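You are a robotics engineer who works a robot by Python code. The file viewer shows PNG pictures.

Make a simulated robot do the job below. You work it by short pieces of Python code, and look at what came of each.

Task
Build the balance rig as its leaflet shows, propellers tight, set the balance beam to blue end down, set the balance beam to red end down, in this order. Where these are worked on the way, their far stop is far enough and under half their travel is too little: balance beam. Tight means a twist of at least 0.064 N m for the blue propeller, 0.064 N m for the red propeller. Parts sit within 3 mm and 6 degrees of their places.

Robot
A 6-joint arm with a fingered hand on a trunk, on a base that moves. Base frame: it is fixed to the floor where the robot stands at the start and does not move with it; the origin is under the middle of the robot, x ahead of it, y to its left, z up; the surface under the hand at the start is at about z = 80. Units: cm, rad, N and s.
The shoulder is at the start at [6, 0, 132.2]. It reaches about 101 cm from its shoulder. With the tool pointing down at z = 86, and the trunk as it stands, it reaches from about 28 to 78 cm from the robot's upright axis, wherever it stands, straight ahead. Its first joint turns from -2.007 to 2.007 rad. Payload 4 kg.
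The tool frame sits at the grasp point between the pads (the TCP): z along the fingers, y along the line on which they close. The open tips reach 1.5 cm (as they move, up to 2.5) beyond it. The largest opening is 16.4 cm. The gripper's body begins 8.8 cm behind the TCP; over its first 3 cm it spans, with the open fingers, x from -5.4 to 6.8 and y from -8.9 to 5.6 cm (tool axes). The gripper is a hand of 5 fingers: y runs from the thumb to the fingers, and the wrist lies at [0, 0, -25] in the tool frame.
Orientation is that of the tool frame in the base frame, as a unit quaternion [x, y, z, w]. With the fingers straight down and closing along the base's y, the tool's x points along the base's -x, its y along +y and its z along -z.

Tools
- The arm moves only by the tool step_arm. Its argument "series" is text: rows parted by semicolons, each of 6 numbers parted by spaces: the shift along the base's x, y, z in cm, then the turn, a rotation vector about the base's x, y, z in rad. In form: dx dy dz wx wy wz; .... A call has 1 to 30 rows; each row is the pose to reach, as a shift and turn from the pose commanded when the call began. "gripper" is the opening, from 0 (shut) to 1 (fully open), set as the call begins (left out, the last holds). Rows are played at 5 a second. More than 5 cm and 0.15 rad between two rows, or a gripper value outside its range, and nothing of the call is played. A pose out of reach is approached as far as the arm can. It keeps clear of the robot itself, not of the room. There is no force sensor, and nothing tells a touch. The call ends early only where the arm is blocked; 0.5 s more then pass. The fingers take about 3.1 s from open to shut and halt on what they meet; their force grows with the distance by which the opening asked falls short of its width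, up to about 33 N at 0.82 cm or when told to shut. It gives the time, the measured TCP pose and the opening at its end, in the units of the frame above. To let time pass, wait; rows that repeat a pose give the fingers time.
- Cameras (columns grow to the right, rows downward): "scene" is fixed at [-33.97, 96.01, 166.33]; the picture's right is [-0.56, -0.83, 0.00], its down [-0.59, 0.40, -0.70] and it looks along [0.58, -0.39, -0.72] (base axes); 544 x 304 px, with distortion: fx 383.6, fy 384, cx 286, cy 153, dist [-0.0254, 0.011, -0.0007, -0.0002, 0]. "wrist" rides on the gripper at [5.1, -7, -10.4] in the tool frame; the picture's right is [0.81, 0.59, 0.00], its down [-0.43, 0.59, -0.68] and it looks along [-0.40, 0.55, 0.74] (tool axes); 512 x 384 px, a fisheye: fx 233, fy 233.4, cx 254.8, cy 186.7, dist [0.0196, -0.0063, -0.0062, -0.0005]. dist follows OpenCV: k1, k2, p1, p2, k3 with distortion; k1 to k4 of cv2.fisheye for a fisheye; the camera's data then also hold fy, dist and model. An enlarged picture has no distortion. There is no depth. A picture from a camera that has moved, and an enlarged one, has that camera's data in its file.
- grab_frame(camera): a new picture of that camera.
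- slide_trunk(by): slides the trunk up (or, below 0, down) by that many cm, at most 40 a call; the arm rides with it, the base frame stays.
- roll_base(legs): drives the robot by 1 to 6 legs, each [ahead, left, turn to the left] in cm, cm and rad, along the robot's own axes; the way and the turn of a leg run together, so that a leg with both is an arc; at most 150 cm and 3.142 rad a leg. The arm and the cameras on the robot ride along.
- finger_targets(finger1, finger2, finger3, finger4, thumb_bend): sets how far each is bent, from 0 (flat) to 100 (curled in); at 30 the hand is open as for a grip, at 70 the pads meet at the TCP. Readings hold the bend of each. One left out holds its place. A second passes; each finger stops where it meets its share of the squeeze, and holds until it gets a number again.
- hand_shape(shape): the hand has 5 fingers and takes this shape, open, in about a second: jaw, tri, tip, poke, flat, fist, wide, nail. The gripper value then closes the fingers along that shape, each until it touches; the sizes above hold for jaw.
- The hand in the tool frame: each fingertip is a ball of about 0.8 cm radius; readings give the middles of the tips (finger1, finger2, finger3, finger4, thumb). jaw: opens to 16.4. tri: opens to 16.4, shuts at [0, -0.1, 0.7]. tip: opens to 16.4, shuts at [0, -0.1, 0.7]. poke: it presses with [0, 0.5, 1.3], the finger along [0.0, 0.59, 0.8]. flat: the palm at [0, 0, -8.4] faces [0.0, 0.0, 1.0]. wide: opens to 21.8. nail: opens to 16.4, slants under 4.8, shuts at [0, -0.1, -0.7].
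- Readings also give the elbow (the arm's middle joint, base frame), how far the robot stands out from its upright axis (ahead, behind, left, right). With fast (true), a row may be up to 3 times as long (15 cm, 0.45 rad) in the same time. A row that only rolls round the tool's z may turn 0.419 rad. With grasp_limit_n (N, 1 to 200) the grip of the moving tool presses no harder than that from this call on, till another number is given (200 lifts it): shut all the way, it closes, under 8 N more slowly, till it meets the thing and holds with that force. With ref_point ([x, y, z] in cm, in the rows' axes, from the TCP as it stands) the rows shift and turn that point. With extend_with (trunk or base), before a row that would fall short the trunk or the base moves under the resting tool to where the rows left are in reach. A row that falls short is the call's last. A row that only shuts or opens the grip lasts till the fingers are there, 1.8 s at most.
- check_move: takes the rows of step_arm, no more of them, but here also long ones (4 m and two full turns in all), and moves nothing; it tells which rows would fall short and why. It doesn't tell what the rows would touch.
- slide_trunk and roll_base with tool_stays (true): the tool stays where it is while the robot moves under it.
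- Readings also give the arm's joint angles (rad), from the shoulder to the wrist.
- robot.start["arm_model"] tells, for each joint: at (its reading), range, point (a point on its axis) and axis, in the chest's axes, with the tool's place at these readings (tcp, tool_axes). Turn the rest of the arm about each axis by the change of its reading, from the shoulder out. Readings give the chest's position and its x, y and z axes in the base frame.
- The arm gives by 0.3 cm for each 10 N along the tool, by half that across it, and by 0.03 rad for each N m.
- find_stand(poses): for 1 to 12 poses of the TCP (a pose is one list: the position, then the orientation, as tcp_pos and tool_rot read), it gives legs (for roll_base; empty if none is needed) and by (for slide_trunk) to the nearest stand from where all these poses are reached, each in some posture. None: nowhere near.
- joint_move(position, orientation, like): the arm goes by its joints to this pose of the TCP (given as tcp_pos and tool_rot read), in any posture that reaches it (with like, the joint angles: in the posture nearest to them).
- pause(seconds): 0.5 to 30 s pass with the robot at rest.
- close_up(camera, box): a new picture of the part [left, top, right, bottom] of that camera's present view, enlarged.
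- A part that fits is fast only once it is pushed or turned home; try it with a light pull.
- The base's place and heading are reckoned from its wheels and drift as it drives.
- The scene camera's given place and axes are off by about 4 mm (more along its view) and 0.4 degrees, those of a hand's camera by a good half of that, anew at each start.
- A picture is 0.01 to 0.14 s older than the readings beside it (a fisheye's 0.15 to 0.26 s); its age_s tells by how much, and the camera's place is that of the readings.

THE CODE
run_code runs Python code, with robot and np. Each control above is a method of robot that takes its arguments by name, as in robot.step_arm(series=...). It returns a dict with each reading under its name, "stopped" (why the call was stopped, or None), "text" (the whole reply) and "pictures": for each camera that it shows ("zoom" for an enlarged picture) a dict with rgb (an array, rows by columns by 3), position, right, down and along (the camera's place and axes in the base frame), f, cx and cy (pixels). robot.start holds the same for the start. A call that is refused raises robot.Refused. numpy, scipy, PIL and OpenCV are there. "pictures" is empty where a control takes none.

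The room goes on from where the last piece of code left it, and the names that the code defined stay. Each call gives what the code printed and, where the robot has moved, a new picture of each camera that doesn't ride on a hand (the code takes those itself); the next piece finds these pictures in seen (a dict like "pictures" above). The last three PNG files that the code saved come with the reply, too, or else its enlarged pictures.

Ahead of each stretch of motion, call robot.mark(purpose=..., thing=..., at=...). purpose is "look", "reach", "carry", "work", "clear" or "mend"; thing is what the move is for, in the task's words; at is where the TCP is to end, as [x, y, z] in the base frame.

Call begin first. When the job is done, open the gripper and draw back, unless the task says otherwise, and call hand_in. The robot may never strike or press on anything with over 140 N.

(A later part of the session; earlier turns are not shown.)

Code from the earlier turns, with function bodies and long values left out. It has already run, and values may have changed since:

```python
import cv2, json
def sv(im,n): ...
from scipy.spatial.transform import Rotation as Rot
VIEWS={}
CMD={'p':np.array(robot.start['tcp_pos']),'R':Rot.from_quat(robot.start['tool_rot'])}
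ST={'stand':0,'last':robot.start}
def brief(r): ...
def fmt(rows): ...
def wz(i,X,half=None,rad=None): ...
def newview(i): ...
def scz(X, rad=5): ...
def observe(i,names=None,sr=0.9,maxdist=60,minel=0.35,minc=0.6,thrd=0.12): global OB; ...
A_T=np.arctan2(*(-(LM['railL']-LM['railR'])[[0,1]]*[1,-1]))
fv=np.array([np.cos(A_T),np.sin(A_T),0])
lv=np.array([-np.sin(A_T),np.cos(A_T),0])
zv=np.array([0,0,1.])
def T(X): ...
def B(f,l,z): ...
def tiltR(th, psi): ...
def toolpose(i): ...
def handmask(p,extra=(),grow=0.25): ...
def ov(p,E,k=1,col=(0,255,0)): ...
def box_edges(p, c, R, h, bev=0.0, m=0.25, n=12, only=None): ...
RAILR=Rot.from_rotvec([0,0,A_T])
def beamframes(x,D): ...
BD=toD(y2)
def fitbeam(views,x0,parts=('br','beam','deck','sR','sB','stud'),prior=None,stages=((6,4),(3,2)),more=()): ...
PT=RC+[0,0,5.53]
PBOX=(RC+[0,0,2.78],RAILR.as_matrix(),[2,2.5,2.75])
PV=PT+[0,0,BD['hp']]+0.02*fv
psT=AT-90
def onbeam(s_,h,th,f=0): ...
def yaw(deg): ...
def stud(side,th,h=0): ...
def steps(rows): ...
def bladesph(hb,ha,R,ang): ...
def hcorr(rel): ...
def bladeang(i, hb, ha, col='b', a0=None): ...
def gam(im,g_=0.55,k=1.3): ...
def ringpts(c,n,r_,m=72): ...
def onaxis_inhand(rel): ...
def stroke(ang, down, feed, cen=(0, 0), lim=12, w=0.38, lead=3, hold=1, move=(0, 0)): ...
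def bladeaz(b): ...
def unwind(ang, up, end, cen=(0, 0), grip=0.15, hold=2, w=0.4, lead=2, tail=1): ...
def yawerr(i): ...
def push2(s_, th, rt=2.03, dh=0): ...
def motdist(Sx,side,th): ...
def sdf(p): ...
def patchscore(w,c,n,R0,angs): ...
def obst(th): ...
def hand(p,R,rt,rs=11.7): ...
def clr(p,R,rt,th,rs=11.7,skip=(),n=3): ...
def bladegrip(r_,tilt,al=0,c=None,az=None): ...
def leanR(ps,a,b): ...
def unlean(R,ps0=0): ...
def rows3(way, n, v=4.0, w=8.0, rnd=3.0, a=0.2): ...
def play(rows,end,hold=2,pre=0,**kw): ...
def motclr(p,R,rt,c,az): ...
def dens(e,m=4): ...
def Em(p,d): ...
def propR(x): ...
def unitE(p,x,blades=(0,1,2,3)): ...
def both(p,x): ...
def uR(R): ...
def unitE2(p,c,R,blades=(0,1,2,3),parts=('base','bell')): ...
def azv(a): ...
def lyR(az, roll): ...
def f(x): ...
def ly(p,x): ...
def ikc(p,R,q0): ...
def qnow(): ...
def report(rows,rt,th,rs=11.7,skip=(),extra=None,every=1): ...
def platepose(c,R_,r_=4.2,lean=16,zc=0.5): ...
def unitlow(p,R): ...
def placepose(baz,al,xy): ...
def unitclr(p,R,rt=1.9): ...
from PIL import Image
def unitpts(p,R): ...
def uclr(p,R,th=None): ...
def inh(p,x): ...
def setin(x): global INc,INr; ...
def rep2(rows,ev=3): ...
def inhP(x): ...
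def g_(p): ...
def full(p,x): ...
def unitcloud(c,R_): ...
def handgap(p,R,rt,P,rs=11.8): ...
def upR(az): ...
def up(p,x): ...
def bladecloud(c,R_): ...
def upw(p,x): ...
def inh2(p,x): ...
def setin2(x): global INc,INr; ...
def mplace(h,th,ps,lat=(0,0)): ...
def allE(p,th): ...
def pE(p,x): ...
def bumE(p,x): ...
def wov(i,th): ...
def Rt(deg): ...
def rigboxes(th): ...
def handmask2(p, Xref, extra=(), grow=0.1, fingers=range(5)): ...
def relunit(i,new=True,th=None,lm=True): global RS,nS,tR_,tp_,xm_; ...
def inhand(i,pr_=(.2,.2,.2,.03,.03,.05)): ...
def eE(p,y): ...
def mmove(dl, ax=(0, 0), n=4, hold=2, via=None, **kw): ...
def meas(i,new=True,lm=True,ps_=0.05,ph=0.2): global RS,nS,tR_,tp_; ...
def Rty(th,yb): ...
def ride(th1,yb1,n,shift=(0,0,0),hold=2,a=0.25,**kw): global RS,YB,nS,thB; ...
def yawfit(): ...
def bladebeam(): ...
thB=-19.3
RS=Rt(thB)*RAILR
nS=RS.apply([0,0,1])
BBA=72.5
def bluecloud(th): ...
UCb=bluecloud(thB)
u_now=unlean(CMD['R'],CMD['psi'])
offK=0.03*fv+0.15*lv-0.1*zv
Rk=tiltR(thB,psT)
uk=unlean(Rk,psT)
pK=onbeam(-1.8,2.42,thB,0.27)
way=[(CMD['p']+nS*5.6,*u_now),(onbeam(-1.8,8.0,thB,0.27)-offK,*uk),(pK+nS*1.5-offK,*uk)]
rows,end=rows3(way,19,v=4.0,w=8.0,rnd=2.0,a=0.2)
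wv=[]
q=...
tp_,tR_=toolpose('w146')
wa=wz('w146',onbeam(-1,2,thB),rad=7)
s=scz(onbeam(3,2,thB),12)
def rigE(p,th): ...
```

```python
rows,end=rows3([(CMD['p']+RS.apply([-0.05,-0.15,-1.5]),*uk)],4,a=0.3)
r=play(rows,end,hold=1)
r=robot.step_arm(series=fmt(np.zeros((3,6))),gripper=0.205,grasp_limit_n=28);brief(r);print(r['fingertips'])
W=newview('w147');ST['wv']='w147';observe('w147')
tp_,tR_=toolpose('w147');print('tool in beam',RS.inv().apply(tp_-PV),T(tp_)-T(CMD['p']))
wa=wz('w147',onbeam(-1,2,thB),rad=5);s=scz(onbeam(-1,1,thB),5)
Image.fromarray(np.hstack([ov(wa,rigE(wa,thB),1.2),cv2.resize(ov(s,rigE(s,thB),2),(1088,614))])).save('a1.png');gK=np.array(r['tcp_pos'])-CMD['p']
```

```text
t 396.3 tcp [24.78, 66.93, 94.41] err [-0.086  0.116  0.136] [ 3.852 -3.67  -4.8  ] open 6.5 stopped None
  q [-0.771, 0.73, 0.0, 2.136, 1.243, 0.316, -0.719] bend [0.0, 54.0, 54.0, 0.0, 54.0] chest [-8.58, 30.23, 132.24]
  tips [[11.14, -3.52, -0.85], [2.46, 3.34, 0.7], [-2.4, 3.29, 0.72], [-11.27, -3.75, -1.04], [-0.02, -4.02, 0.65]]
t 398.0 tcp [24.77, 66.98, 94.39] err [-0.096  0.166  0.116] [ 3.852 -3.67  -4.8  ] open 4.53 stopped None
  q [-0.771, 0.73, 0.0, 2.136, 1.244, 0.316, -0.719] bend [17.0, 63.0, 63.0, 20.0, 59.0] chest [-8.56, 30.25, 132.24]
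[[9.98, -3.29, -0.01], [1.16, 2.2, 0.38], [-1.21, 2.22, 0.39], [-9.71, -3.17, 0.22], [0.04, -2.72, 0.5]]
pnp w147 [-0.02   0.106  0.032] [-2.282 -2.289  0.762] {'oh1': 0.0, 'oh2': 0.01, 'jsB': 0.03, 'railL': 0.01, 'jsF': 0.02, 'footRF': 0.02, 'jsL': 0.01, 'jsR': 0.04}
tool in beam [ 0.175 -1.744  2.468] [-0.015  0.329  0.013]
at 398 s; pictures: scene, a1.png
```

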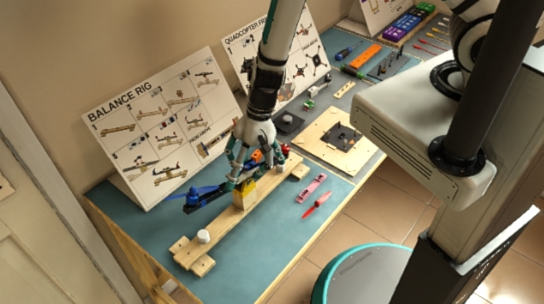

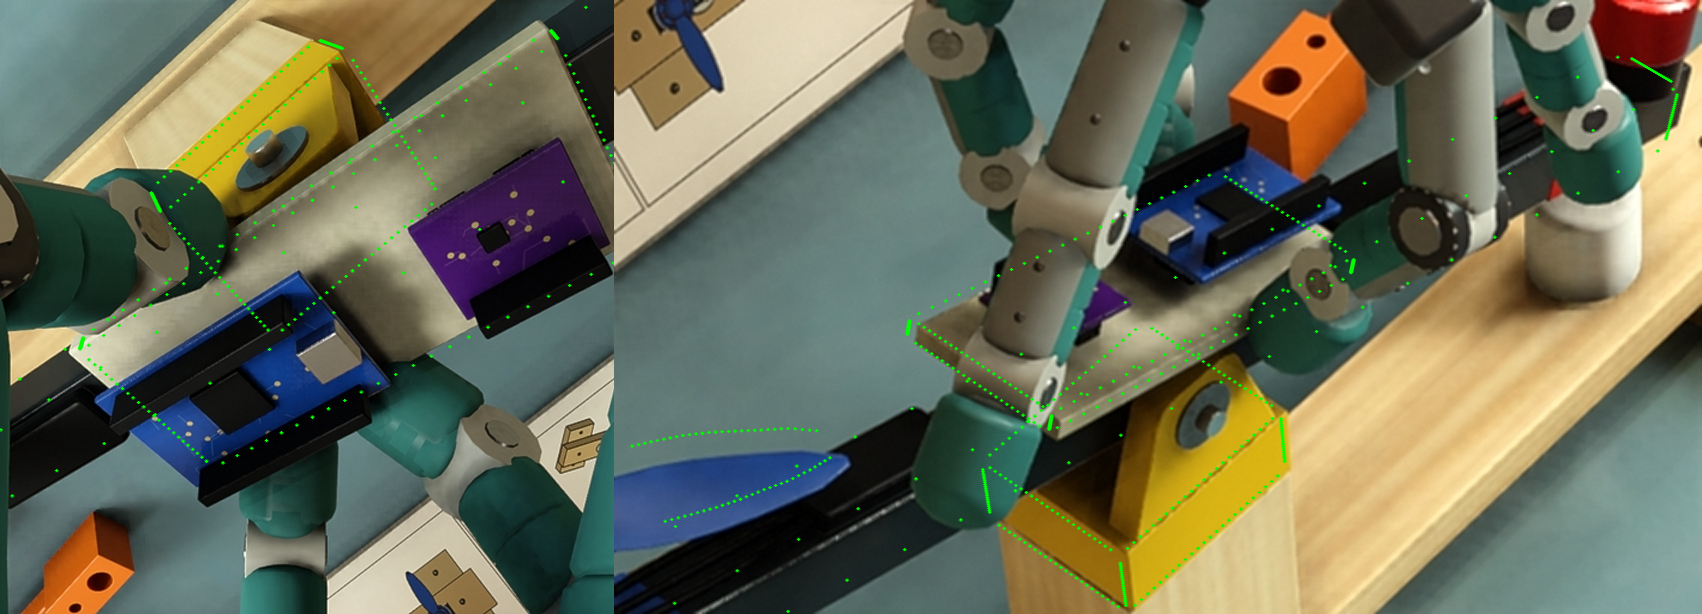

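```python
xb=yawfit()
wd_=handmask(wz('w147',onbeam(0.5,1,thB),rad=5.5),grow=.1)
x0=np.array([*(PT+0.02*fv),0,0,A_T,np.radians(thB+1.5)])
Rb,P,Rm=beamframes(x0,BD);Vb=[handmask(scz(P+Rm[:,1]*d_,4),grow=.15) for d_ in (14,-15,0)]
xb,m2=fitbeam(Vb+[wd_],x0,parts=('br','beam','deck'),prior=[.15,.15,.1,.02,.02,.1,.1],stages=((6,4),(3,2),(2,1.2)),more=[PBOX]+rigboxes(thB+1.5)[6:8])
Rb,P,Rm=beamframes(xb,BD);print('base',T(xb[:3])-T(x0[:3]),'pivot',T(P)-T(PV),'tilt about f,l',np.degrees([xb[3:5]@fv[:2],xb[3:5]@lv[:2]]),'yaw',np.degrees(xb[5]-A_T),'th',np.degrees(xb[6]))
print('tool in beam',Rm.T@(tp_-P))
sv(np.hstack([ov(wd_,m2(wd_,xb),1.5),cv2.resize(ov(Vb[2],m2(Vb[2],xb),2),(1360,768))]),'a.png')
```

```text
bracket shift [-0.089 -0.083  0.014] tilt [-0.338 -0.852] yaw 0.12413273696869627 th -18.54968403773346
base [-0.08  -0.156  0.026] pivot [-0.151 -0.132  0.025] tilt about f,l [-0.325 -0.972] yaw -0.236375850770111 th -17.880956246324708
tool in beam [ 0.365 -1.7    2.344]
at 398 s; pictures: c.png
```

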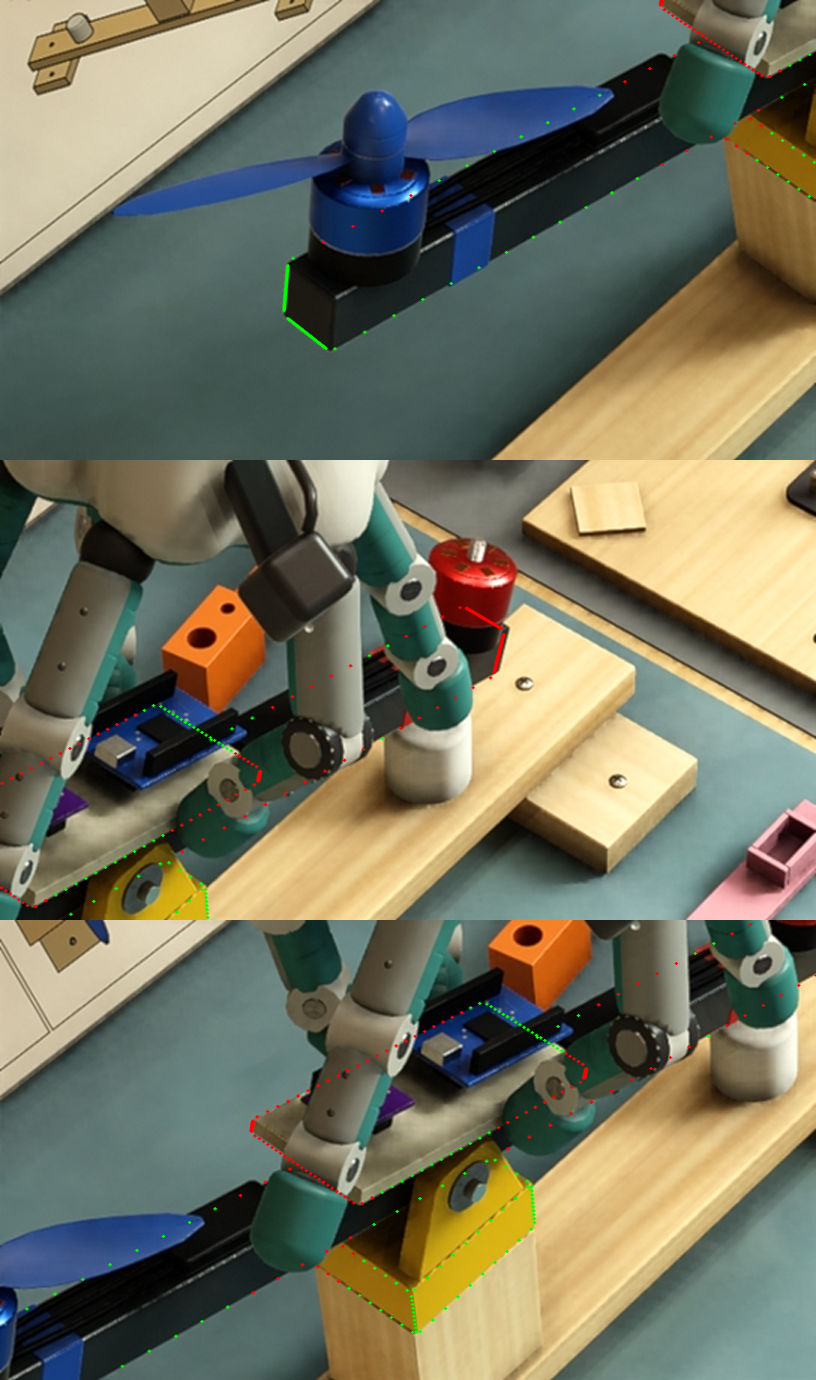

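```python
pK0=CMD['p']+0.19*fv+0.09*lv
rows,end=rows3([(pK0-[0,0,0.1],*uk),(pK0-[0,0,0.95],*uk)],6,rnd=0.1,a=0.25)
r=play(rows,end,hold=2);print('give',T(np.array(r['tcp_pos'])-gK)-T(CMD['p']))
def rigfit(i,th0):
    global tp_,tR_
    newview(i);ST['wv']=i;observe(i);tp_,tR_=toolpose(i)
    wd_=handmask(wz(i,onbeam(0.5,1,thB),rad=5.5),grow=.1)
    x0=np.array([*(PT+0.02*fv),0,0,A_T,np.radians(th0)])
    Rb,P,Rm=beamframes(x0,BD);Vb=[handmask(scz(P+Rm[:,1]*d_,4),grow=.15) for d_ in (14,-15,0)]
    xb,m2=fitbeam(Vb+[wd_],x0,parts=('br','beam','deck'),prior=[.15,.15,.15,.02,.02,.1,.1],stages=((8,6),(3,2),(2,1.2)),more=[PBOX]+rigboxes(th0)[6:8])
    Rb,P,Rm=beamframes(xb,BD);print('base',T(xb[:3])-T(x0[:3]),'pivot',T(P)-T(PV),'tilt about f,l',np.degrees([xb[3:5]@fv[:2],xb[3:5]@lv[:2]]),'yaw',np.degrees(xb[5]-A_T),'th',np.degrees(xb[6]))
    print('tool in beam',Rm.T@(tp_-P))
    sj=scz(B(41.5,60,86),4)
    sv(np.hstack([ov(wd_,m2(wd_,xb),1.5),cv2.resize(sj['rgb'],(1360,768),interpolation=cv2.INTER_CUBIC)]),'a.png');return xb,sj
xb,sjA=rigfit('w148',-18.5)
```

```text
t 400.1 tcp [25.03, 66.92, 93.85] err [ 0.008 -0.035  0.526] [ 9.976 -5.35  -6.585] open 4.59 stopped None
  q [-0.768, 0.749, 0.0, 2.122, 1.264, 0.318, -0.74] bend [17.0, 63.0, 63.0, 27.0, 59.0] chest [-8.6, 30.01, 132.23]
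  tips [[9.98, -3.29, -0.01], [1.47, 2.05, 0.4], [-1.3, 2.07, 0.42], [-8.85, -2.87, 0.48], [-0.05, -2.84, 0.54]]
give [ 0.042 -0.222  0.41 ]
pnp w148 [-0.041  0.082 -0.016] [-3.462 -0.905 -0.582] {'oh1': 0.01, 'oh2': 0.02, 'jsB': 0.02, 'railL': 0.0, 'footRF': 0.01, 'jsL': 0.01, 'jsR': 0.02}
base [-0.009 -0.064  0.015] pivot [-0.024 -0.062  0.015] tilt about f,l [-0.022 -0.203] yaw -0.0778751964057357 th -20.174497449534925
tool in beam [ 0.467 -1.833  2.023]
at 400 s; pictures: scene
```

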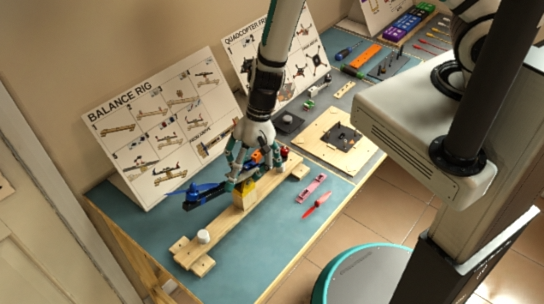

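```python
wa=wz('w148',onbeam(-1,2,thB),rad=5);s=scz(onbeam(-1,1,thB),5)
thB=-20.15;RS=Rt(thB)*RAILR;nS=RS.apply([0,0,1])
Image.fromarray(np.hstack([ov(wa,rigE(wa,thB),1.2),cv2.resize(ov(s,rigE(s,thB),2),(1088,614))])).save('a1.png')
```

```text
at 400 s; pictures: a1.png
```

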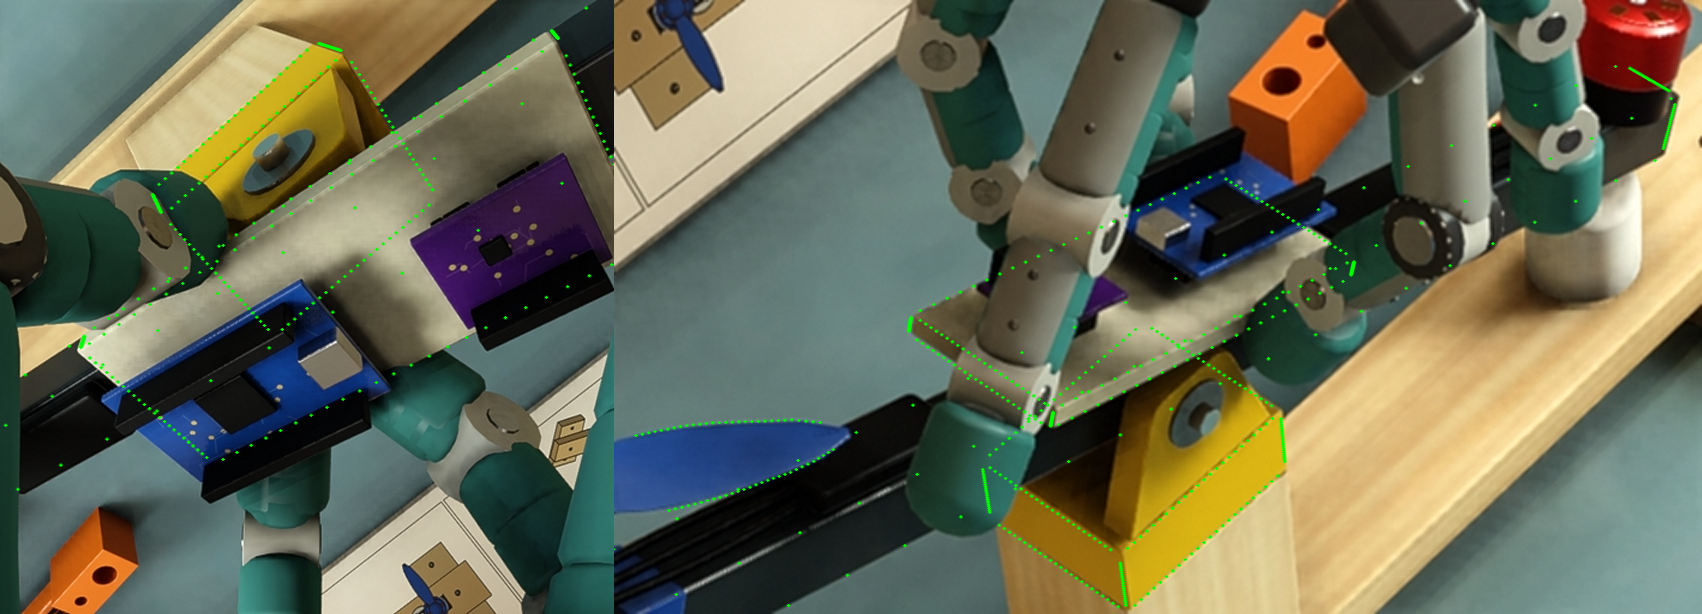

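```python
rows,end=rows3([(CMD['p']-[0,0,0.5],*uk)],2,rnd=0.1,a=0.25)
r=play(rows,end,hold=2);gv=T(np.array(r['tcp_pos'])-gK)-T(CMD['p']);print('give',gv)
xb,sjA=rigfit('w149',-20.1)
wa=wz('w149',onbeam(-1,2,thB),rad=5);s=scz(onbeam(-1,1,thB),5)
Image.fromarray(np.hstack([ov(wa,rigE(wa,thB),1.2),cv2.resize(ov(s,rigE(s,thB),2),(1088,614))])).save('a2.png')
```

```text
t 401.2 tcp [25.24, 67.08, 93.31] err [0.218 0.125 0.486] [16.17  -7.499 -5.611] open 4.32 stopped None
  q [-0.766, 0.764, 0.0, 2.115, 1.321, 0.316, -0.805] bend [17.0, 63.0, 72.0, 27.0, 60.0] chest [-8.52, 30.16, 132.29]
  tips [[9.98, -3.29, -0.01], [1.7, 1.87, 0.44], [-0.6, 1.1, -0.2], [-8.85, -2.87, 0.48], [0.02, -2.33, 0.34]]
give [ 0.289 -0.129  0.37 ]
pnp w149 [-0.072  0.187 -0.01 ] [-1.664 -1.394 -0.365] {'jsB': 0.02, 'footRF': 0.02, 'jsL': 0.01, 'jsR': 0.02}
base [ 0.011 -0.077 -0.024] pivot [ 0.059  0.104 -0.028] tilt about f,l [-2.481  0.656] yaw 1.2750040160292928 th -17.622714990761974
tool in beam [ 0.424 -2.102  1.363]
at 401 s; pictures: scene, a2.png
```

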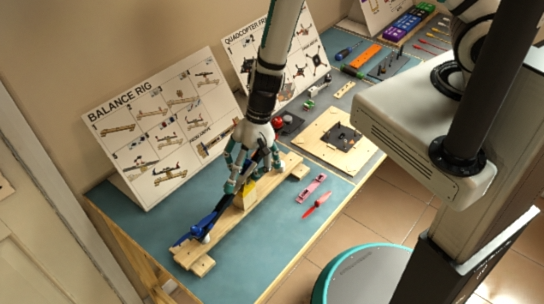

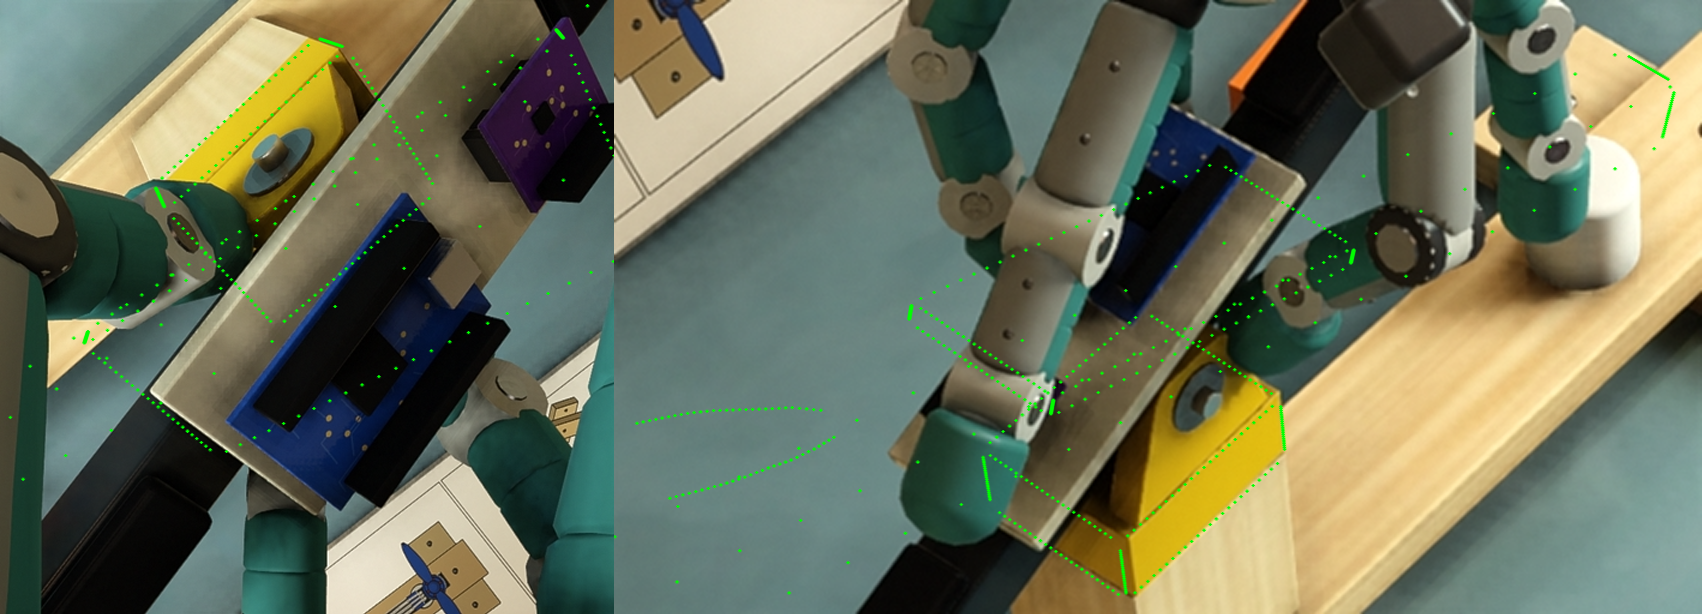

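```python
thB=20.1;RS=Rt(thB)*RAILR;nS=RS.apply([0,0,1])
xb,sjA=rigfit('w149',20.1) if 0 else (None,None)
x0=np.array([*(PT+0.02*fv),0,0,A_T,np.radians(thB)])
Rb,P,Rm=beamframes(x0,BD);Vb=[handmask(scz(P+Rm[:,1]*d_,4),grow=.15) for d_ in (15,-15,0)];wd_=handmask(wz('w149',onbeam(0,1,thB),rad=6),grow=.1)
xb,m2=fitbeam(Vb+[wd_],x0,parts=('br','beam','deck'),prior=[.15,.15,.15,.02,.02,.1,.1],stages=((8,6),(3,2),(2,1.2)),more=[PBOX]+rigboxes(thB)[6:8])
Rb,P,Rm=beamframes(xb,BD);print('base',T(xb[:3])-T(x0[:3]),'pivot',T(P)-T(PV),'tilt about f,l',np.degrees([xb[3:5]@fv[:2],xb[3:5]@lv[:2]]),'yaw',np.degrees(xb[5]-A_T),'th',np.degrees(xb[6]))
sb_=scz(stud(1,thB,2),6)
Image.fromarray(np.vstack([np.hstack([ov(sb_,rigE(sb_,thB),1.6),ov(Vb[1],m2(Vb[1],xb),1.6)]),np.hstack([ov(Vb[2],m2(Vb[2],xb),1.6),cv2.resize(scz(B(41.5,60,86),4)['rgb'],None,fx=1.6,fy=1.6)])])).save('a1.png')
Image.fromarray(VIEWS['w149']['rgb']).resize((1280,960),Image.BICUBIC).save('a2.png')
tips=np.array(ST['last']['fingertips']);print((T(tp_+tR_.apply(tips[k]))-T(PV)).round(2) for k in range(5))
for k in range(5): print(k,(T(tp_+tR_.apply(tips[k]))-T(PV)).round(2),RS.inv().apply(tp_+tR_.apply(tips[k])-PV).round(2))
```

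```text
base [-0.015 -0.056  0.065] pivot [-0.029 -0.027  0.065] tilt about f,l [-0.399 -0.196] yaw 2.639127310981495 th 19.376699423304853
<generator object <genexpr> at 0x7f1adb3c4400>
0 [-2.75  7.12  4.11] [-2.75  5.27  6.31]
1 [ 2.42 -0.53  0.92] [ 2.42 -0.81  0.68]
2 [ 1.64 -2.91  0.73] [ 1.64 -2.98 -0.32]
3 [ -2.31 -10.42  -2.77] [-2.31 -8.83 -6.18]
4 [-1.78 -2.13  0.39] [-1.78 -2.13 -0.36]
at 401 s; pictures: a1.png, a2.png
```

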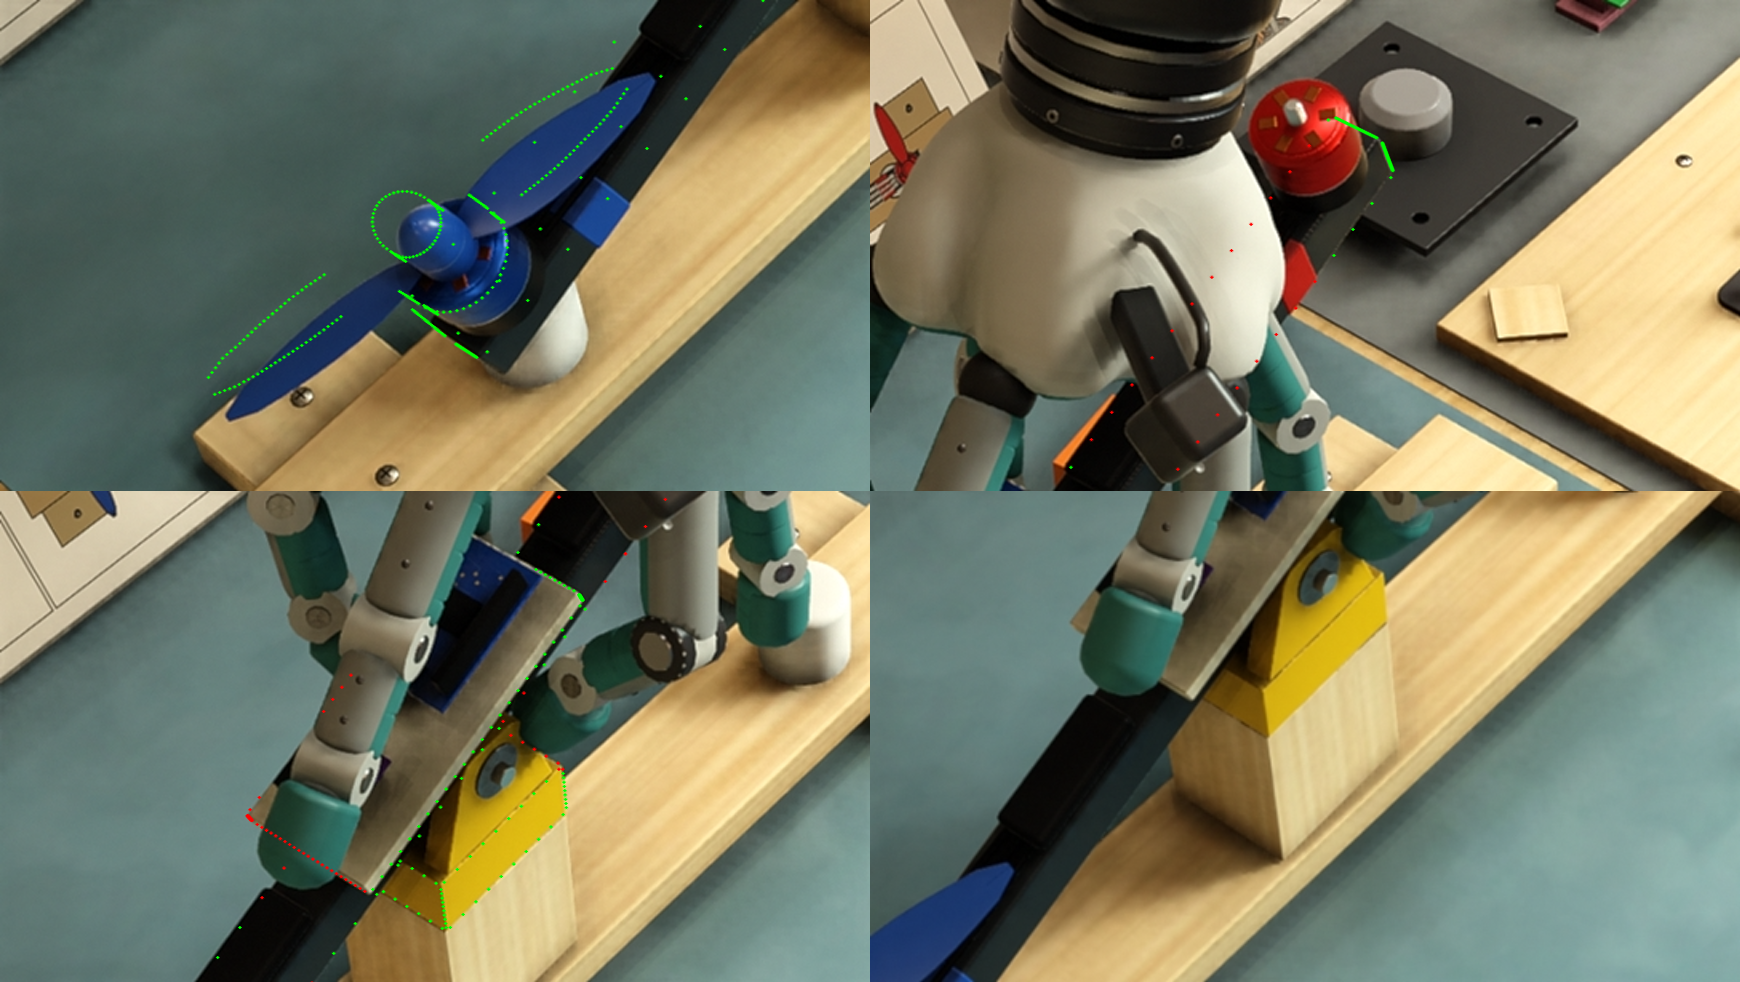

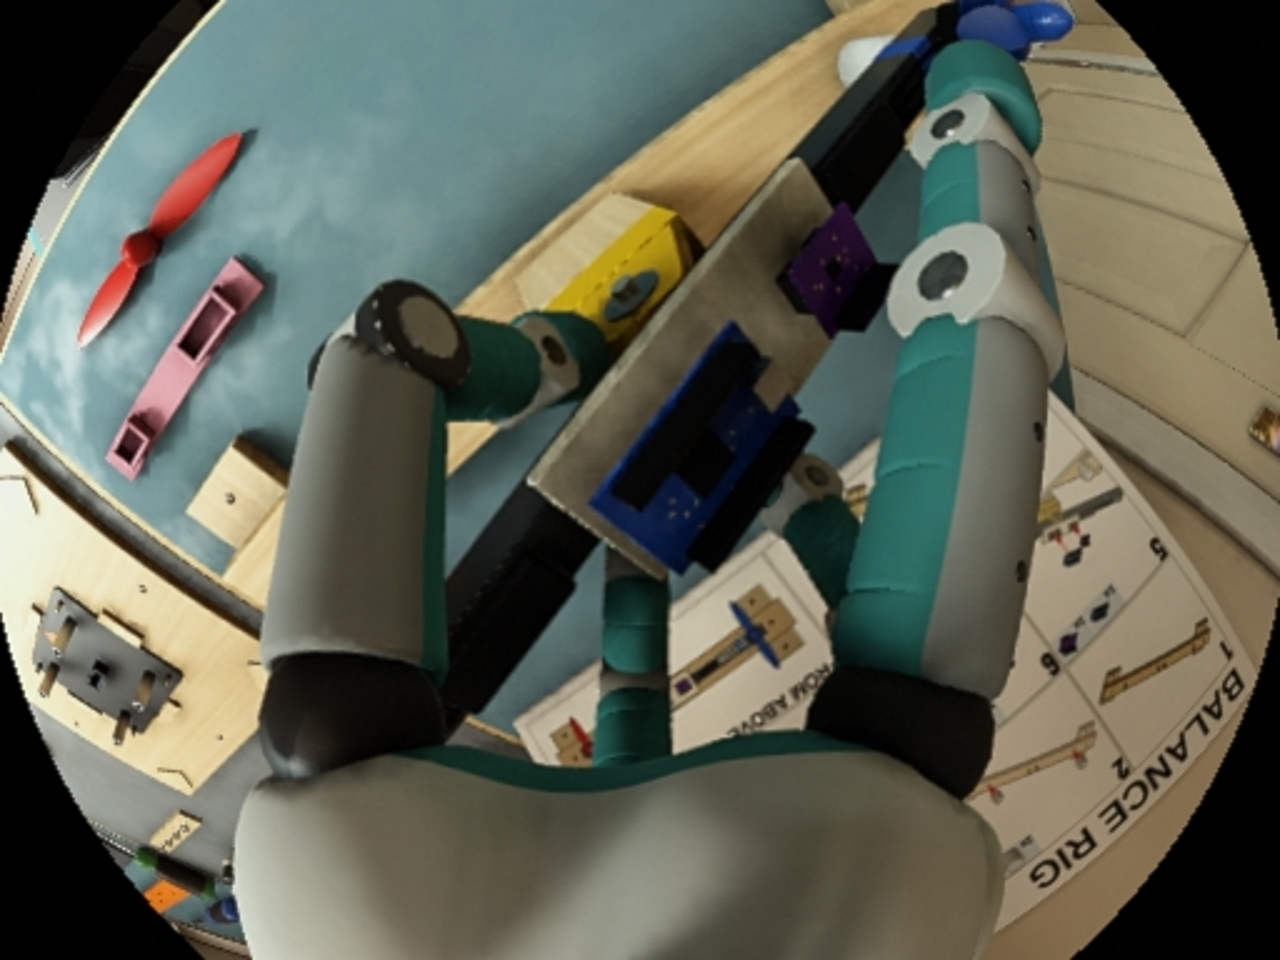

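```python
for k,v in VIEWS.items():
    if isinstance(k,str) and k.startswith('w') and 'tcp' in v and 'cmd' in v and k[1:].isdigit() and int(k[1:])<96:
        print(k,T(v['tcp']).round(1).tolist(),(T(v['tcp'])-T(v['cmd'])).round(2).tolist(),np.round(unlean(v['rot'],0)).tolist(),v['tips'][4][1] if 'tips' in v else '')
```

```text
w1 [27.1, -16.1, 87.2] [-0.27, -0.24, 0.2] [0.0, -0.0, 0.0] -3.38
w2 [27.6, -15.7, 82.1] [0.16, 0.05, 0.01] [0.0, 0.0, -0.0] -1.98
w3 [29.3, -9.5, 90.9] [-13.59, -54.14, 4.34] [0.0, 0.0, 0.0] -1.81
w4 [42.8, 44.8, 86.5] [-0.11, 0.18, -0.09] [0.0, 0.0, 0.0] -1.81
w5 [42.9, 44.7, 84.8] [-0.03, 0.14, 0.55] [0.0, 0.0, 0.0] -1.81
w6 [42.9, 44.7, 84.8] [-0.03, 0.11, -0.18] [0.0, 0.0, 0.0] -1.81
w7 [51.5, 61.5, 91.9] [-0.05, 0.02, 0.01] [0.0, 0.0, 0.0] -3.38
w8 [51.5, 61.5, 91.9] [-0.05, 0.02, 0.01] [0.0, 0.0, 0.0] -3.38
w9 [55.2, 70.8, 82.5] [0.04, -0.04, 0.05] [-6.0, 1.0, 0.0] -2.99
w10 [42.8, 74.6, 87.0] [-0.11, 0.03, -0.12] [5.0, 0.0, 0.0] -1.95
w11 [42.8, 74.6, 85.1] [-0.08, 0.13, 0.57] [5.0, 0.0, -0.0] -1.95
w12 [71.1, -23.5, 89.6] [0.08, 0.07, -0.03] [6.0, 0.0, -0.0] -4.37
w13 [70.7, -23.5, 85.0] [-0.14, 0.25, -0.04] [6.0, 0.0, 0.0] -3.37
w14 [43.0, 59.6, 89.6] [-0.02, 0.08, -0.14] [-1.0, 0.0, 0.0] -3.06
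w15 [43.0, 59.3, 87.6] [-0.04, 0.05, 0.54] [-2.0, -0.0, 0.0] -3.06
w16 [43.1, 59.3, 87.8] [0.06, 0.0, -0.2] [-2.0, -0.0, 0.0] -3.06
w17 [53.8, 51.3, 90.4] [0.15, -0.03, -0.08] [-61.0, -0.0, -0.0] -4.15
w18 [53.8, 51.4, 86.7] [-0.07, -0.18, -0.23] [-61.0, -0.0, -0.0] -4.15
w19 [53.8, 51.4, 86.6] [-0.08, -0.21, -0.18] [-61.0, -0.0, -0.0] -2.74
w20 [43.0, 59.5, 97.0] [-0.07, 0.07, 0.1] [-73.0, 0.0, 0.0] -2.92
w21 [43.2, 59.5, 97.1] [0.12, 0.06, 0.18] [-73.0, -0.0, -0.0] -2.92
w22 [43.2, 59.6, 97.1] [0.09, 0.1, 0.13] [-73.0, -0.0, 0.0] -2.92
w23 [43.2, 59.5, 95.8] [-0.01, 0.13, 0.11] [-73.0, -0.0, -0.0] -2.92
w24 [43.2, 59.4, 95.0] [0.0, 0.1, 0.57] [-73.0, -0.0, -0.0] -2.92
w25 [43.1, 59.4, 95.1] [-0.12, 0.02, -0.07] [-73.0, -0.0, -0.0] -2.92
w26 [43.2, 60.3, 95.0] [0.02, 0.1, 0.18] [-74.0, -20.0, 0.0] -2.79
w27 [33.0, 38.1, 85.4] [0.02, -0.27, 0.2] [-73.0, 0.0, -0.0] -2.99
w28 [33.2, 38.4, 82.0] [0.14, -0.02, -0.03] [-73.0, 0.0, -0.0] -2.99
w29 [32.9, 38.4, 82.3] [-0.1, -0.1, 0.12] [-73.0, 0.0, 0.0] -1.41
w30 [33.1, 38.5, 85.5] [0.04, 0.0, 0.06] [-73.0, 0.0, -0.0] -0.9
w31 [31.4, 63.9, 84.3] [-0.11, 0.13, 0.07] [-73.0, 0.0, -0.0] -0.9
w32 [31.4, 63.9, 84.3] [-0.12, 0.12, 0.07] [-73.0, 0.0, -0.0] -0.45
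w33 [31.4, 63.9, 84.3] [-0.12, 0.12, 0.07] [-73.0, 0.0, -0.0] -1.43
w34 [31.5, 63.7, 81.8] [-0.02, -0.08, -0.1] [-73.0, 0.0, -0.0] -2.0
w35 [31.5, 63.7, 81.8] [-0.02, -0.08, -0.11] [-73.0, 0.0, -0.0] -2.0
w36 [32.7, 63.2, 83.0] [-0.18, -0.0, -0.15] [-73.0, 0.0, -0.0] -0.75
w37 [33.5, 63.0, 82.9] [-0.07, 0.01, -0.06] [-73.0, 0.0, -0.0] -0.75
w38 [31.0, 63.0, 86.6] [-0.01, -0.01, 0.02] [-73.0, 0.0, -0.0] -8.93
w39 [33.2, 65.3, 82.6] [0.01, -0.23, 0.02] [-66.0, 0.0, -0.0] -3.42
w40 [32.9, 64.2, 82.7] [-0.05, -0.03, 0.16] [-66.0, 0.0, -0.0] -3.42
w41 [32.8, 63.7, 82.6] [0.01, 0.04, 0.12] [-66.0, 0.0, -0.0] -3.42
w42 [32.8, 63.5, 83.0] [-0.01, -0.14, -0.01] [-66.0, 0.0, -0.0] -2.89
w43 [32.7, 63.6, 81.8] [0.08, -0.07, 0.01] [-66.0, 0.0, -0.0] -2.85
w44 [32.7, 63.4, 81.8] [0.12, -0.11, 0.0] [-66.0, 0.0, -0.0] -1.91
w45 [32.7, 63.6, 82.5] [0.09, 0.08, -0.02] [-66.0, 0.0, -0.0] -1.38
w46 [32.5, 63.6, 82.8] [-0.09, 0.09, -0.1] [-66.0, 0.0, -0.0] -2.78
w47 [32.2, 63.4, 81.8] [-0.03, 0.01, 0.04] [-68.0, 0.0, -0.0] -2.78
w48 [32.2, 63.6, 81.6] [0.0, -0.07, -0.06] [-68.0, 0.0, -0.0] -2.78
w49 [32.2, 63.6, 81.6] [0.01, -0.07, -0.06] [-68.0, 0.0, -0.0] -2.04
w50 [32.4, 63.6, 83.1] [0.19, -0.01, -0.07] [-68.0, 0.0, -0.0] -2.04
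w51 [43.0, 63.9, 96.9] [-0.07, -0.0, 0.09] [-145.0, -18.0, 1.0] -2.04
w52 [43.2, 63.7, 96.1] [0.03, 0.0, -0.01] [-146.0, -17.0, 2.0] -2.04
w53 [43.1, 63.6, 96.2] [0.06, -0.05, 0.13] [-146.0, -17.0, 2.0] -2.04
w54 [42.9, 63.6, 95.7] [-0.05, 0.07, 0.08] [-146.0, -17.0, 2.0] -2.04
w55 [43.1, 63.5, 95.3] [0.04, 0.13, -0.06] [-146.0, -17.0, 2.0] -2.04
w56 [43.0, 63.5, 95.4] [0.03, 0.06, 0.03] [-146.0, -17.0, 2.0] -2.61
w57 [42.9, 64.4, 97.0] [0.11, 0.01, -0.14] [-145.0, -20.0, -1.0] -2.36
w58 [42.8, 64.3, 97.0] [0.01, -0.03, -0.15] [-145.0, -20.0, -1.0] -0.83
w59 [42.9, 64.0, 96.6] [0.01, 0.0, -0.08] [-145.0, -20.0, -1.0] -0.83
w60 [43.1, 64.0, 95.9] [0.16, 0.32, 0.18] [-145.0, -19.0, -1.0] -0.75
w61 [43.0, 64.3, 97.9] [0.09, -0.21, -0.01] [-145.0, -20.0, -1.0] -2.9
w62 [41.0, 45.8, 90.6] [0.13, -0.0, 0.07] [-73.0, 0.0, -1.0] -2.56
w63 [33.2, 46.1, 84.2] [0.17, -0.02, -0.01] [-73.0, 0.0, -0.0] -2.56
w64 [33.1, 46.1, 82.8] [0.05, 0.18, 0.08] [-73.0, 0.0, 0.0] -2.56
w65 [33.0, 46.0, 82.7] [0.1, 0.05, 0.12] [-73.0, 0.0, -0.0] -1.95
w66 [33.0, 45.9, 84.9] [0.13, -0.04, 0.05] [-73.0, 0.0, -0.0] -1.95
w67 [43.0, 55.5, 97.3] [-0.03, 0.03, -0.06] [-73.0, 20.0, 0.0] -1.95
w68 [43.3, 55.4, 96.8] [0.08, -0.07, -0.01] [-73.0, 20.0, 0.0] -1.95
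w69 [43.1, 55.4, 96.5] [0.04, -0.24, 0.24] [-73.0, 20.0, 0.0] -1.95
w70 [43.1, 55.7, 96.7] [0.03, 0.03, 0.05] [-73.0, 20.0, 0.0] -2.12
w71 [43.1, 55.7, 96.4] [0.04, -0.17, 0.16] [-73.0, 20.0, 0.0] -1.91
w72 [43.0, 56.0, 95.7] [-0.13, -0.26, 0.55] [-73.0, 20.0, 0.0] -1.85
w73 [43.1, 56.1, 95.7] [-0.07, -0.27, 0.77] [-74.0, 20.0, 0.0] -1.97
w74 [43.3, 55.0, 98.5] [0.16, -0.04, 0.08] [-73.0, 20.0, 0.0] -2.7
w75 [43.8, 55.0, 98.4] [0.16, -0.13, -0.08] [-74.0, 20.0, 0.0] -9.03
w76 [40.9, -6.3, 82.6] [0.01, -0.22, -0.06] [-25.0, 0.0, -0.0] -2.97
w77 [41.1, -6.0, 82.7] [0.09, -0.08, 0.08] [-25.0, 0.0, -0.0] -1.76
w78 [42.9, 42.0, 91.9] [0.19, 0.08, 0.39] [-25.0, 21.0, -1.0] -1.76
w79 [42.8, 41.8, 90.8] [0.04, 0.02, 0.2] [-25.0, 21.0, -1.0] -1.76
w80 [42.7, 42.0, 90.3] [-0.06, -0.07, 0.11] [-25.0, 21.0, -1.0] -1.76
w81 [42.8, 42.3, 89.8] [0.03, -0.11, 0.47] [-25.0, 21.0, -1.0] -1.76
w82 [42.7, 42.1, 90.7] [-0.1, -0.0, 0.07] [-25.0, 18.0, -1.0] -1.76
w83 [40.7, 1.4, 82.6] [0.02, 0.16, -0.08] [-25.0, 1.0, -0.0] -2.95
w84 [40.7, 1.2, 82.5] [-0.03, 0.16, -0.13] [-25.0, 1.0, -0.0] -1.81
w85 [42.8, 73.6, 102.7] [0.11, 0.02, -0.01] [-25.0, 20.0, -0.0] -1.81
w86 [42.7, 73.6, 102.2] [0.16, 0.02, 0.07] [-25.0, 20.0, -0.0] -1.81
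w87 [42.7, 73.9, 101.5] [0.09, 0.01, -0.0] [-25.0, 20.0, -0.0] -1.81
w88 [42.6, 76.1, 95.4] [0.02, -0.03, 0.06] [-25.0, -2.0, -0.0] -1.64
w89 [42.8, 76.2, 90.0] [0.06, -0.04, 0.06] [-25.0, -21.0, -0.0] -1.8
w90 [42.8, 76.2, 90.0] [0.04, 0.22, 0.7] [-25.0, -21.0, -0.0] -1.8
w91 [42.6, 77.6, 93.6] [-0.08, -0.03, 0.04] [-25.0, -21.0, -0.0] -3.26
w92 [36.0, -13.6, 82.9] [0.0, 0.1, -0.13] [-61.0, 0.0, -1.0] -2.35
w93 [36.1, -13.7, 81.7] [0.08, -0.03, -0.08] [-61.0, 0.0, -1.0] -2.35
w94 [36.1, -13.7, 81.7] [0.07, -0.01, -0.09] [-61.0, 0.0, -0.0] -1.3
w95 [42.7, 77.9, 93.7] [-0.1, 0.03, -0.01] [149.0, -21.0, 0.0] -1.3
at 401 s; pictures: none, as the robot has not moved
```

```python
YB=2.5;thB=20.0;RS=Rt(thB)*RAILR;nS=RS.apply([0,0,1]);UCb=bluecloud(thB)
def beamR(th,ps): return Rt(th)*yaw(ps)
Rk=beamR(thB,psT);uk=unlean(Rk,psT);pK=onbeam(-2.2,4.15,thB,0.2);offK=0.03*fv+0.2*lv-0.03*zv
print(T(pK),uk,T(tp_)-T(CMD['p']))
print('now',clr(tp_,tR_,4.1,thB,11.8,(),4),clr(tp_,tR_,4.1,thB,9.4,(),4))
u_now=unlean(CMD['R'],CMD['psi']);p0=CMD['p']+[0,0,0.42]
way=[(p0,*u_now),(p0+[0,0,2.0]+0.3*lv-0.1*fv,u_now[0]+1,5,0),(pK+nS*0.5-offK,*uk)]
rows,end=rows3(way,10,v=2.0,w=20.0,rnd=0.4,a=0.25)
q=qnow()
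for j,rw in enumerate(rows):
    p=CMD['p']+rw[:3];R=Rot.from_rotvec(rw[3:])*CMD['R'];q=ikc(p,R,q)
    print(j+1,T(p).round(1),q.round(2),clr(p+offK,R,4.1,thB,11.8,(),3),handgap(p+offK,R,4.1,UCb)[0])
print(steps(rows),robot.check_move(series=fmt(rows))['text'].split('\n')[0])
print(clr(pK,Rk,2.0,thB,9.4,('blu',),3),handgap(pK,Rk,2.0,UCb,9.4))
```

```text
[43.077 58.985 97.186] (np.float64(-70.77731768719593), np.float64(-19.980964431578737), np.float64(-0.8723877473041685)) [0.165 0.429 0.443]
now [('beam', -0.1), ('bolt', 0.5), ('cheek', 0.8), ('deck', 1.2)] [('beam', -0.4), ('bolt', 0.5), ('cheek', 0.8), ('pur', 0.9)]
1 [43.2 56.9 93. ] [-0.77  0.78  2.1   1.25  0.31 -0.73] [('beam', -0.2), ('bolt', 0.2), ('cheek', 1.0)] 5.12
2 [43.2 57.  93.4] [-0.78  0.77  2.1   1.15  0.3  -0.62] [('beam', -0.1), ('bolt', 0.3), ('cheek', 1.0)] 5.19
3 [43.2 57.  94.1] [-0.82  0.75  2.08  0.8   0.28 -0.24] [('beam', 0.2), ('bolt', 0.6), ('deck', 0.9)] 4.86
4 [43.2 57.2 94.8] [-0.87  0.73  2.05  0.41  0.3   0.18] [('beam', 0.5), ('deck', 0.8), ('bolt', 0.9)] 4.48
5 [43.1 57.4 95.5] [-0.92  0.73  2.01  0.1   0.37  0.51] [('deck', 0.8), ('beam', 1.0), ('bolt', 1.3)] 3.98
6 [43.1 57.8 96.1] [-0.97  0.74  1.96 -0.11  0.48  0.75] [('deck', 0.7), ('blu', 1.4), ('beam', 1.5)] 3.28
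7 [43.1 58.2 96.6] [-1.02  0.76  1.9  -0.23  0.6   0.89] [('deck', 0.7), ('blu', 1.3), ('rmot', 1.8)] 2.64
8 [43.1 58.6 97.2] [-1.06  0.79  1.83 -0.3   0.72  0.98] [('deck', 1.1), ('blu', 1.3), ('rmot', 1.8)] 2.13
9 [43.  58.9 97.6] [-1.09  0.81  1.79 -0.33  0.8   1.02] [('blu', 1.3), ('deck', 1.5), ('rmot', 2.0)] 1.85
10 [43.  59.  97.7] [-1.1   0.82  1.77 -0.34  0.83  1.03] [('blu', 1.3), ('deck', 1.7), ('pur', 2.1)] 1.77
(np.float64(0.73), np.float64(0.106), np.float64(0.106)) every row is in reach
[('deck', 0.6), ('sR', 0.6), ('pur', 1.6)] (3.03, [8.9, -2.9, 0.4])
at 401 s; pictures: scene
```

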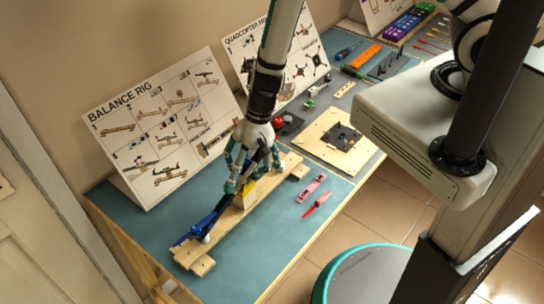

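```python
robot.mark(purpose='mend',thing='balance beam',at=[float(a) for a in pK])
rows=np.vstack([[0,0,0.25,0,0,0],[0,0,0.35,0,0,0],[0,0,0.4,0,0,0],[0,0,0.4,0,0,0],rows[1:]])
r=play(rows,end,hold=2,gripper=0.38)
def rigfit(i,th0,yb0=0,new=True):
    global tp_,tR_
    if new:
        newview(i)
        try: observe(i)
        except Exception as e: print('no landmarks')
    ST['wv']=i;tp_,tR_=toolpose(i)
    wd_=handmask(wz(i,onbeam(0.5,1,th0),rad=6),grow=.1)
    x0=np.array([*(PT+0.02*fv),0,0,A_T+np.radians(yb0),np.radians(th0)])
    Rb,P,Rm=beamframes(x0,BD);UC_=bluecloud(th0)[::3];occ=[np.r_[a,0.35] for a in UC_]+[np.r_[stud(-1,th0,h),1.5] for h in(.6,1.4,2.2)]
    Vb=[handmask(scz(P+Rm[:,1]*d_,4),occ,grow=.15) for d_ in (14,-15,0)]
    xb,m2=fitbeam(Vb+[wd_],x0,parts=('br','beam','deck'),prior=[.15,.15,.15,.02,.02,.1,.1],stages=((8,6),(3,2),(2,1.2)),more=[PBOX]+rigboxes(th0)[6:8])
    Rb,P,Rm=beamframes(xb,BD);print('base',T(xb[:3])-T(x0[:3]),'pivot',T(P)-T(PV),'tilt about f,l',np.degrees([xb[3:5]@fv[:2],xb[3:5]@lv[:2]]),'yaw',np.degrees(xb[5]-A_T),'th',np.degrees(xb[6]))
    print('tool in beam',Rm.T@(tp_-P),'tool-cmd',T(tp_)-T(CMD['p']))
    im=np.vstack([np.hstack([ov(Vb[0],m2(Vb[0],xb),1.3),ov(Vb[1],m2(Vb[1],xb),1.3)]),np.hstack([ov(Vb[2],m2(Vb[2],xb),1.3),cv2.resize(scz(B(41.5,60,86),4)['rgb'],None,fx=1.3,fy=1.3)])])
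    ST['n']=ST.get('n',0)+1;sv(np.hstack([cv2.resize(ov(g_(wd_),m2(wd_,xb),2),(im.shape[0],im.shape[0])),im]),f'r{ST["n"]}.png');return xb
xb=rigfit('w150',20,2.5)
```

```text
t 404.4 tcp [24.21, 68.93, 97.8] err [-0.046  0.083  0.114] [ 7.219 -6.97  -5.041] open 6.16 stopped None
  q [-1.098, 0.801, 0.0, 1.796, -0.351, 0.812, 1.044] bend [0.0, 55.0, 55.0, 0.0, 55.0] chest [-8.48, 30.2, 132.13]
  tips [[11.17, -3.63, -0.97], [2.35, 3.2, 0.71], [-2.33, 3.06, 0.71], [-11.36, -3.61, -1.12], [0.02, -3.83, 0.64]]
pnp w150 [ 0.02  -0.003  0.016] [-2.782 -0.701  3.313] {'jsF': 0.01, 'footRF': 0.0}
base [-0.02  -0.017  0.047] pivot [-0.028 -0.04   0.047] tilt about f,l [ 0.315 -0.107] yaw 2.1647072547861232 th 20.71184984585957
tool in beam [ 0.244 -2.187  4.597] tool-cmd [ 0.031  0.19  -0.034]
at 404 s; pictures: scene
```

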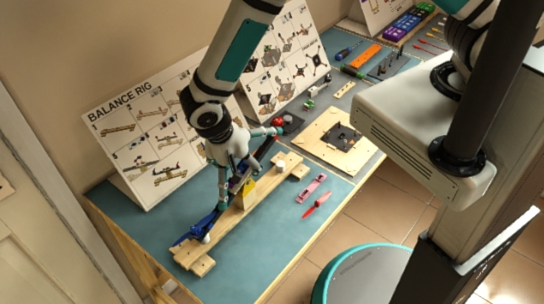

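```python
def sv(im,n):
    if max(im.shape[:2])>1900: k=1900/max(im.shape[:2]);im=cv2.resize(im,None,fx=k,fy=k,interpolation=cv2.INTER_AREA)
    Image.fromarray(im).save(n)
sv(np.array(Image.open(f'r{ST["n"]}.png')),'a.png')
YB=2.2;thB=20.2;RS=Rt(thB)*RAILR;nS=RS.apply([0,0,1])
wb_=wz('w150',onbeam(-2.2,3,thB),rad=3.5);wp_=wz('w150',onbeam(2.9,3,thB),rad=2.5)
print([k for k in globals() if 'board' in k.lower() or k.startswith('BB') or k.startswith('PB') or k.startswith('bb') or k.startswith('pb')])
sv(np.hstack([ov(g_(wb_),[],1.7),ov(g_(wp_),[],1.7)]),'b.png')
```

```text
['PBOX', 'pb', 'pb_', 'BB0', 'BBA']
at 404 s; pictures: a.png, b.png
```

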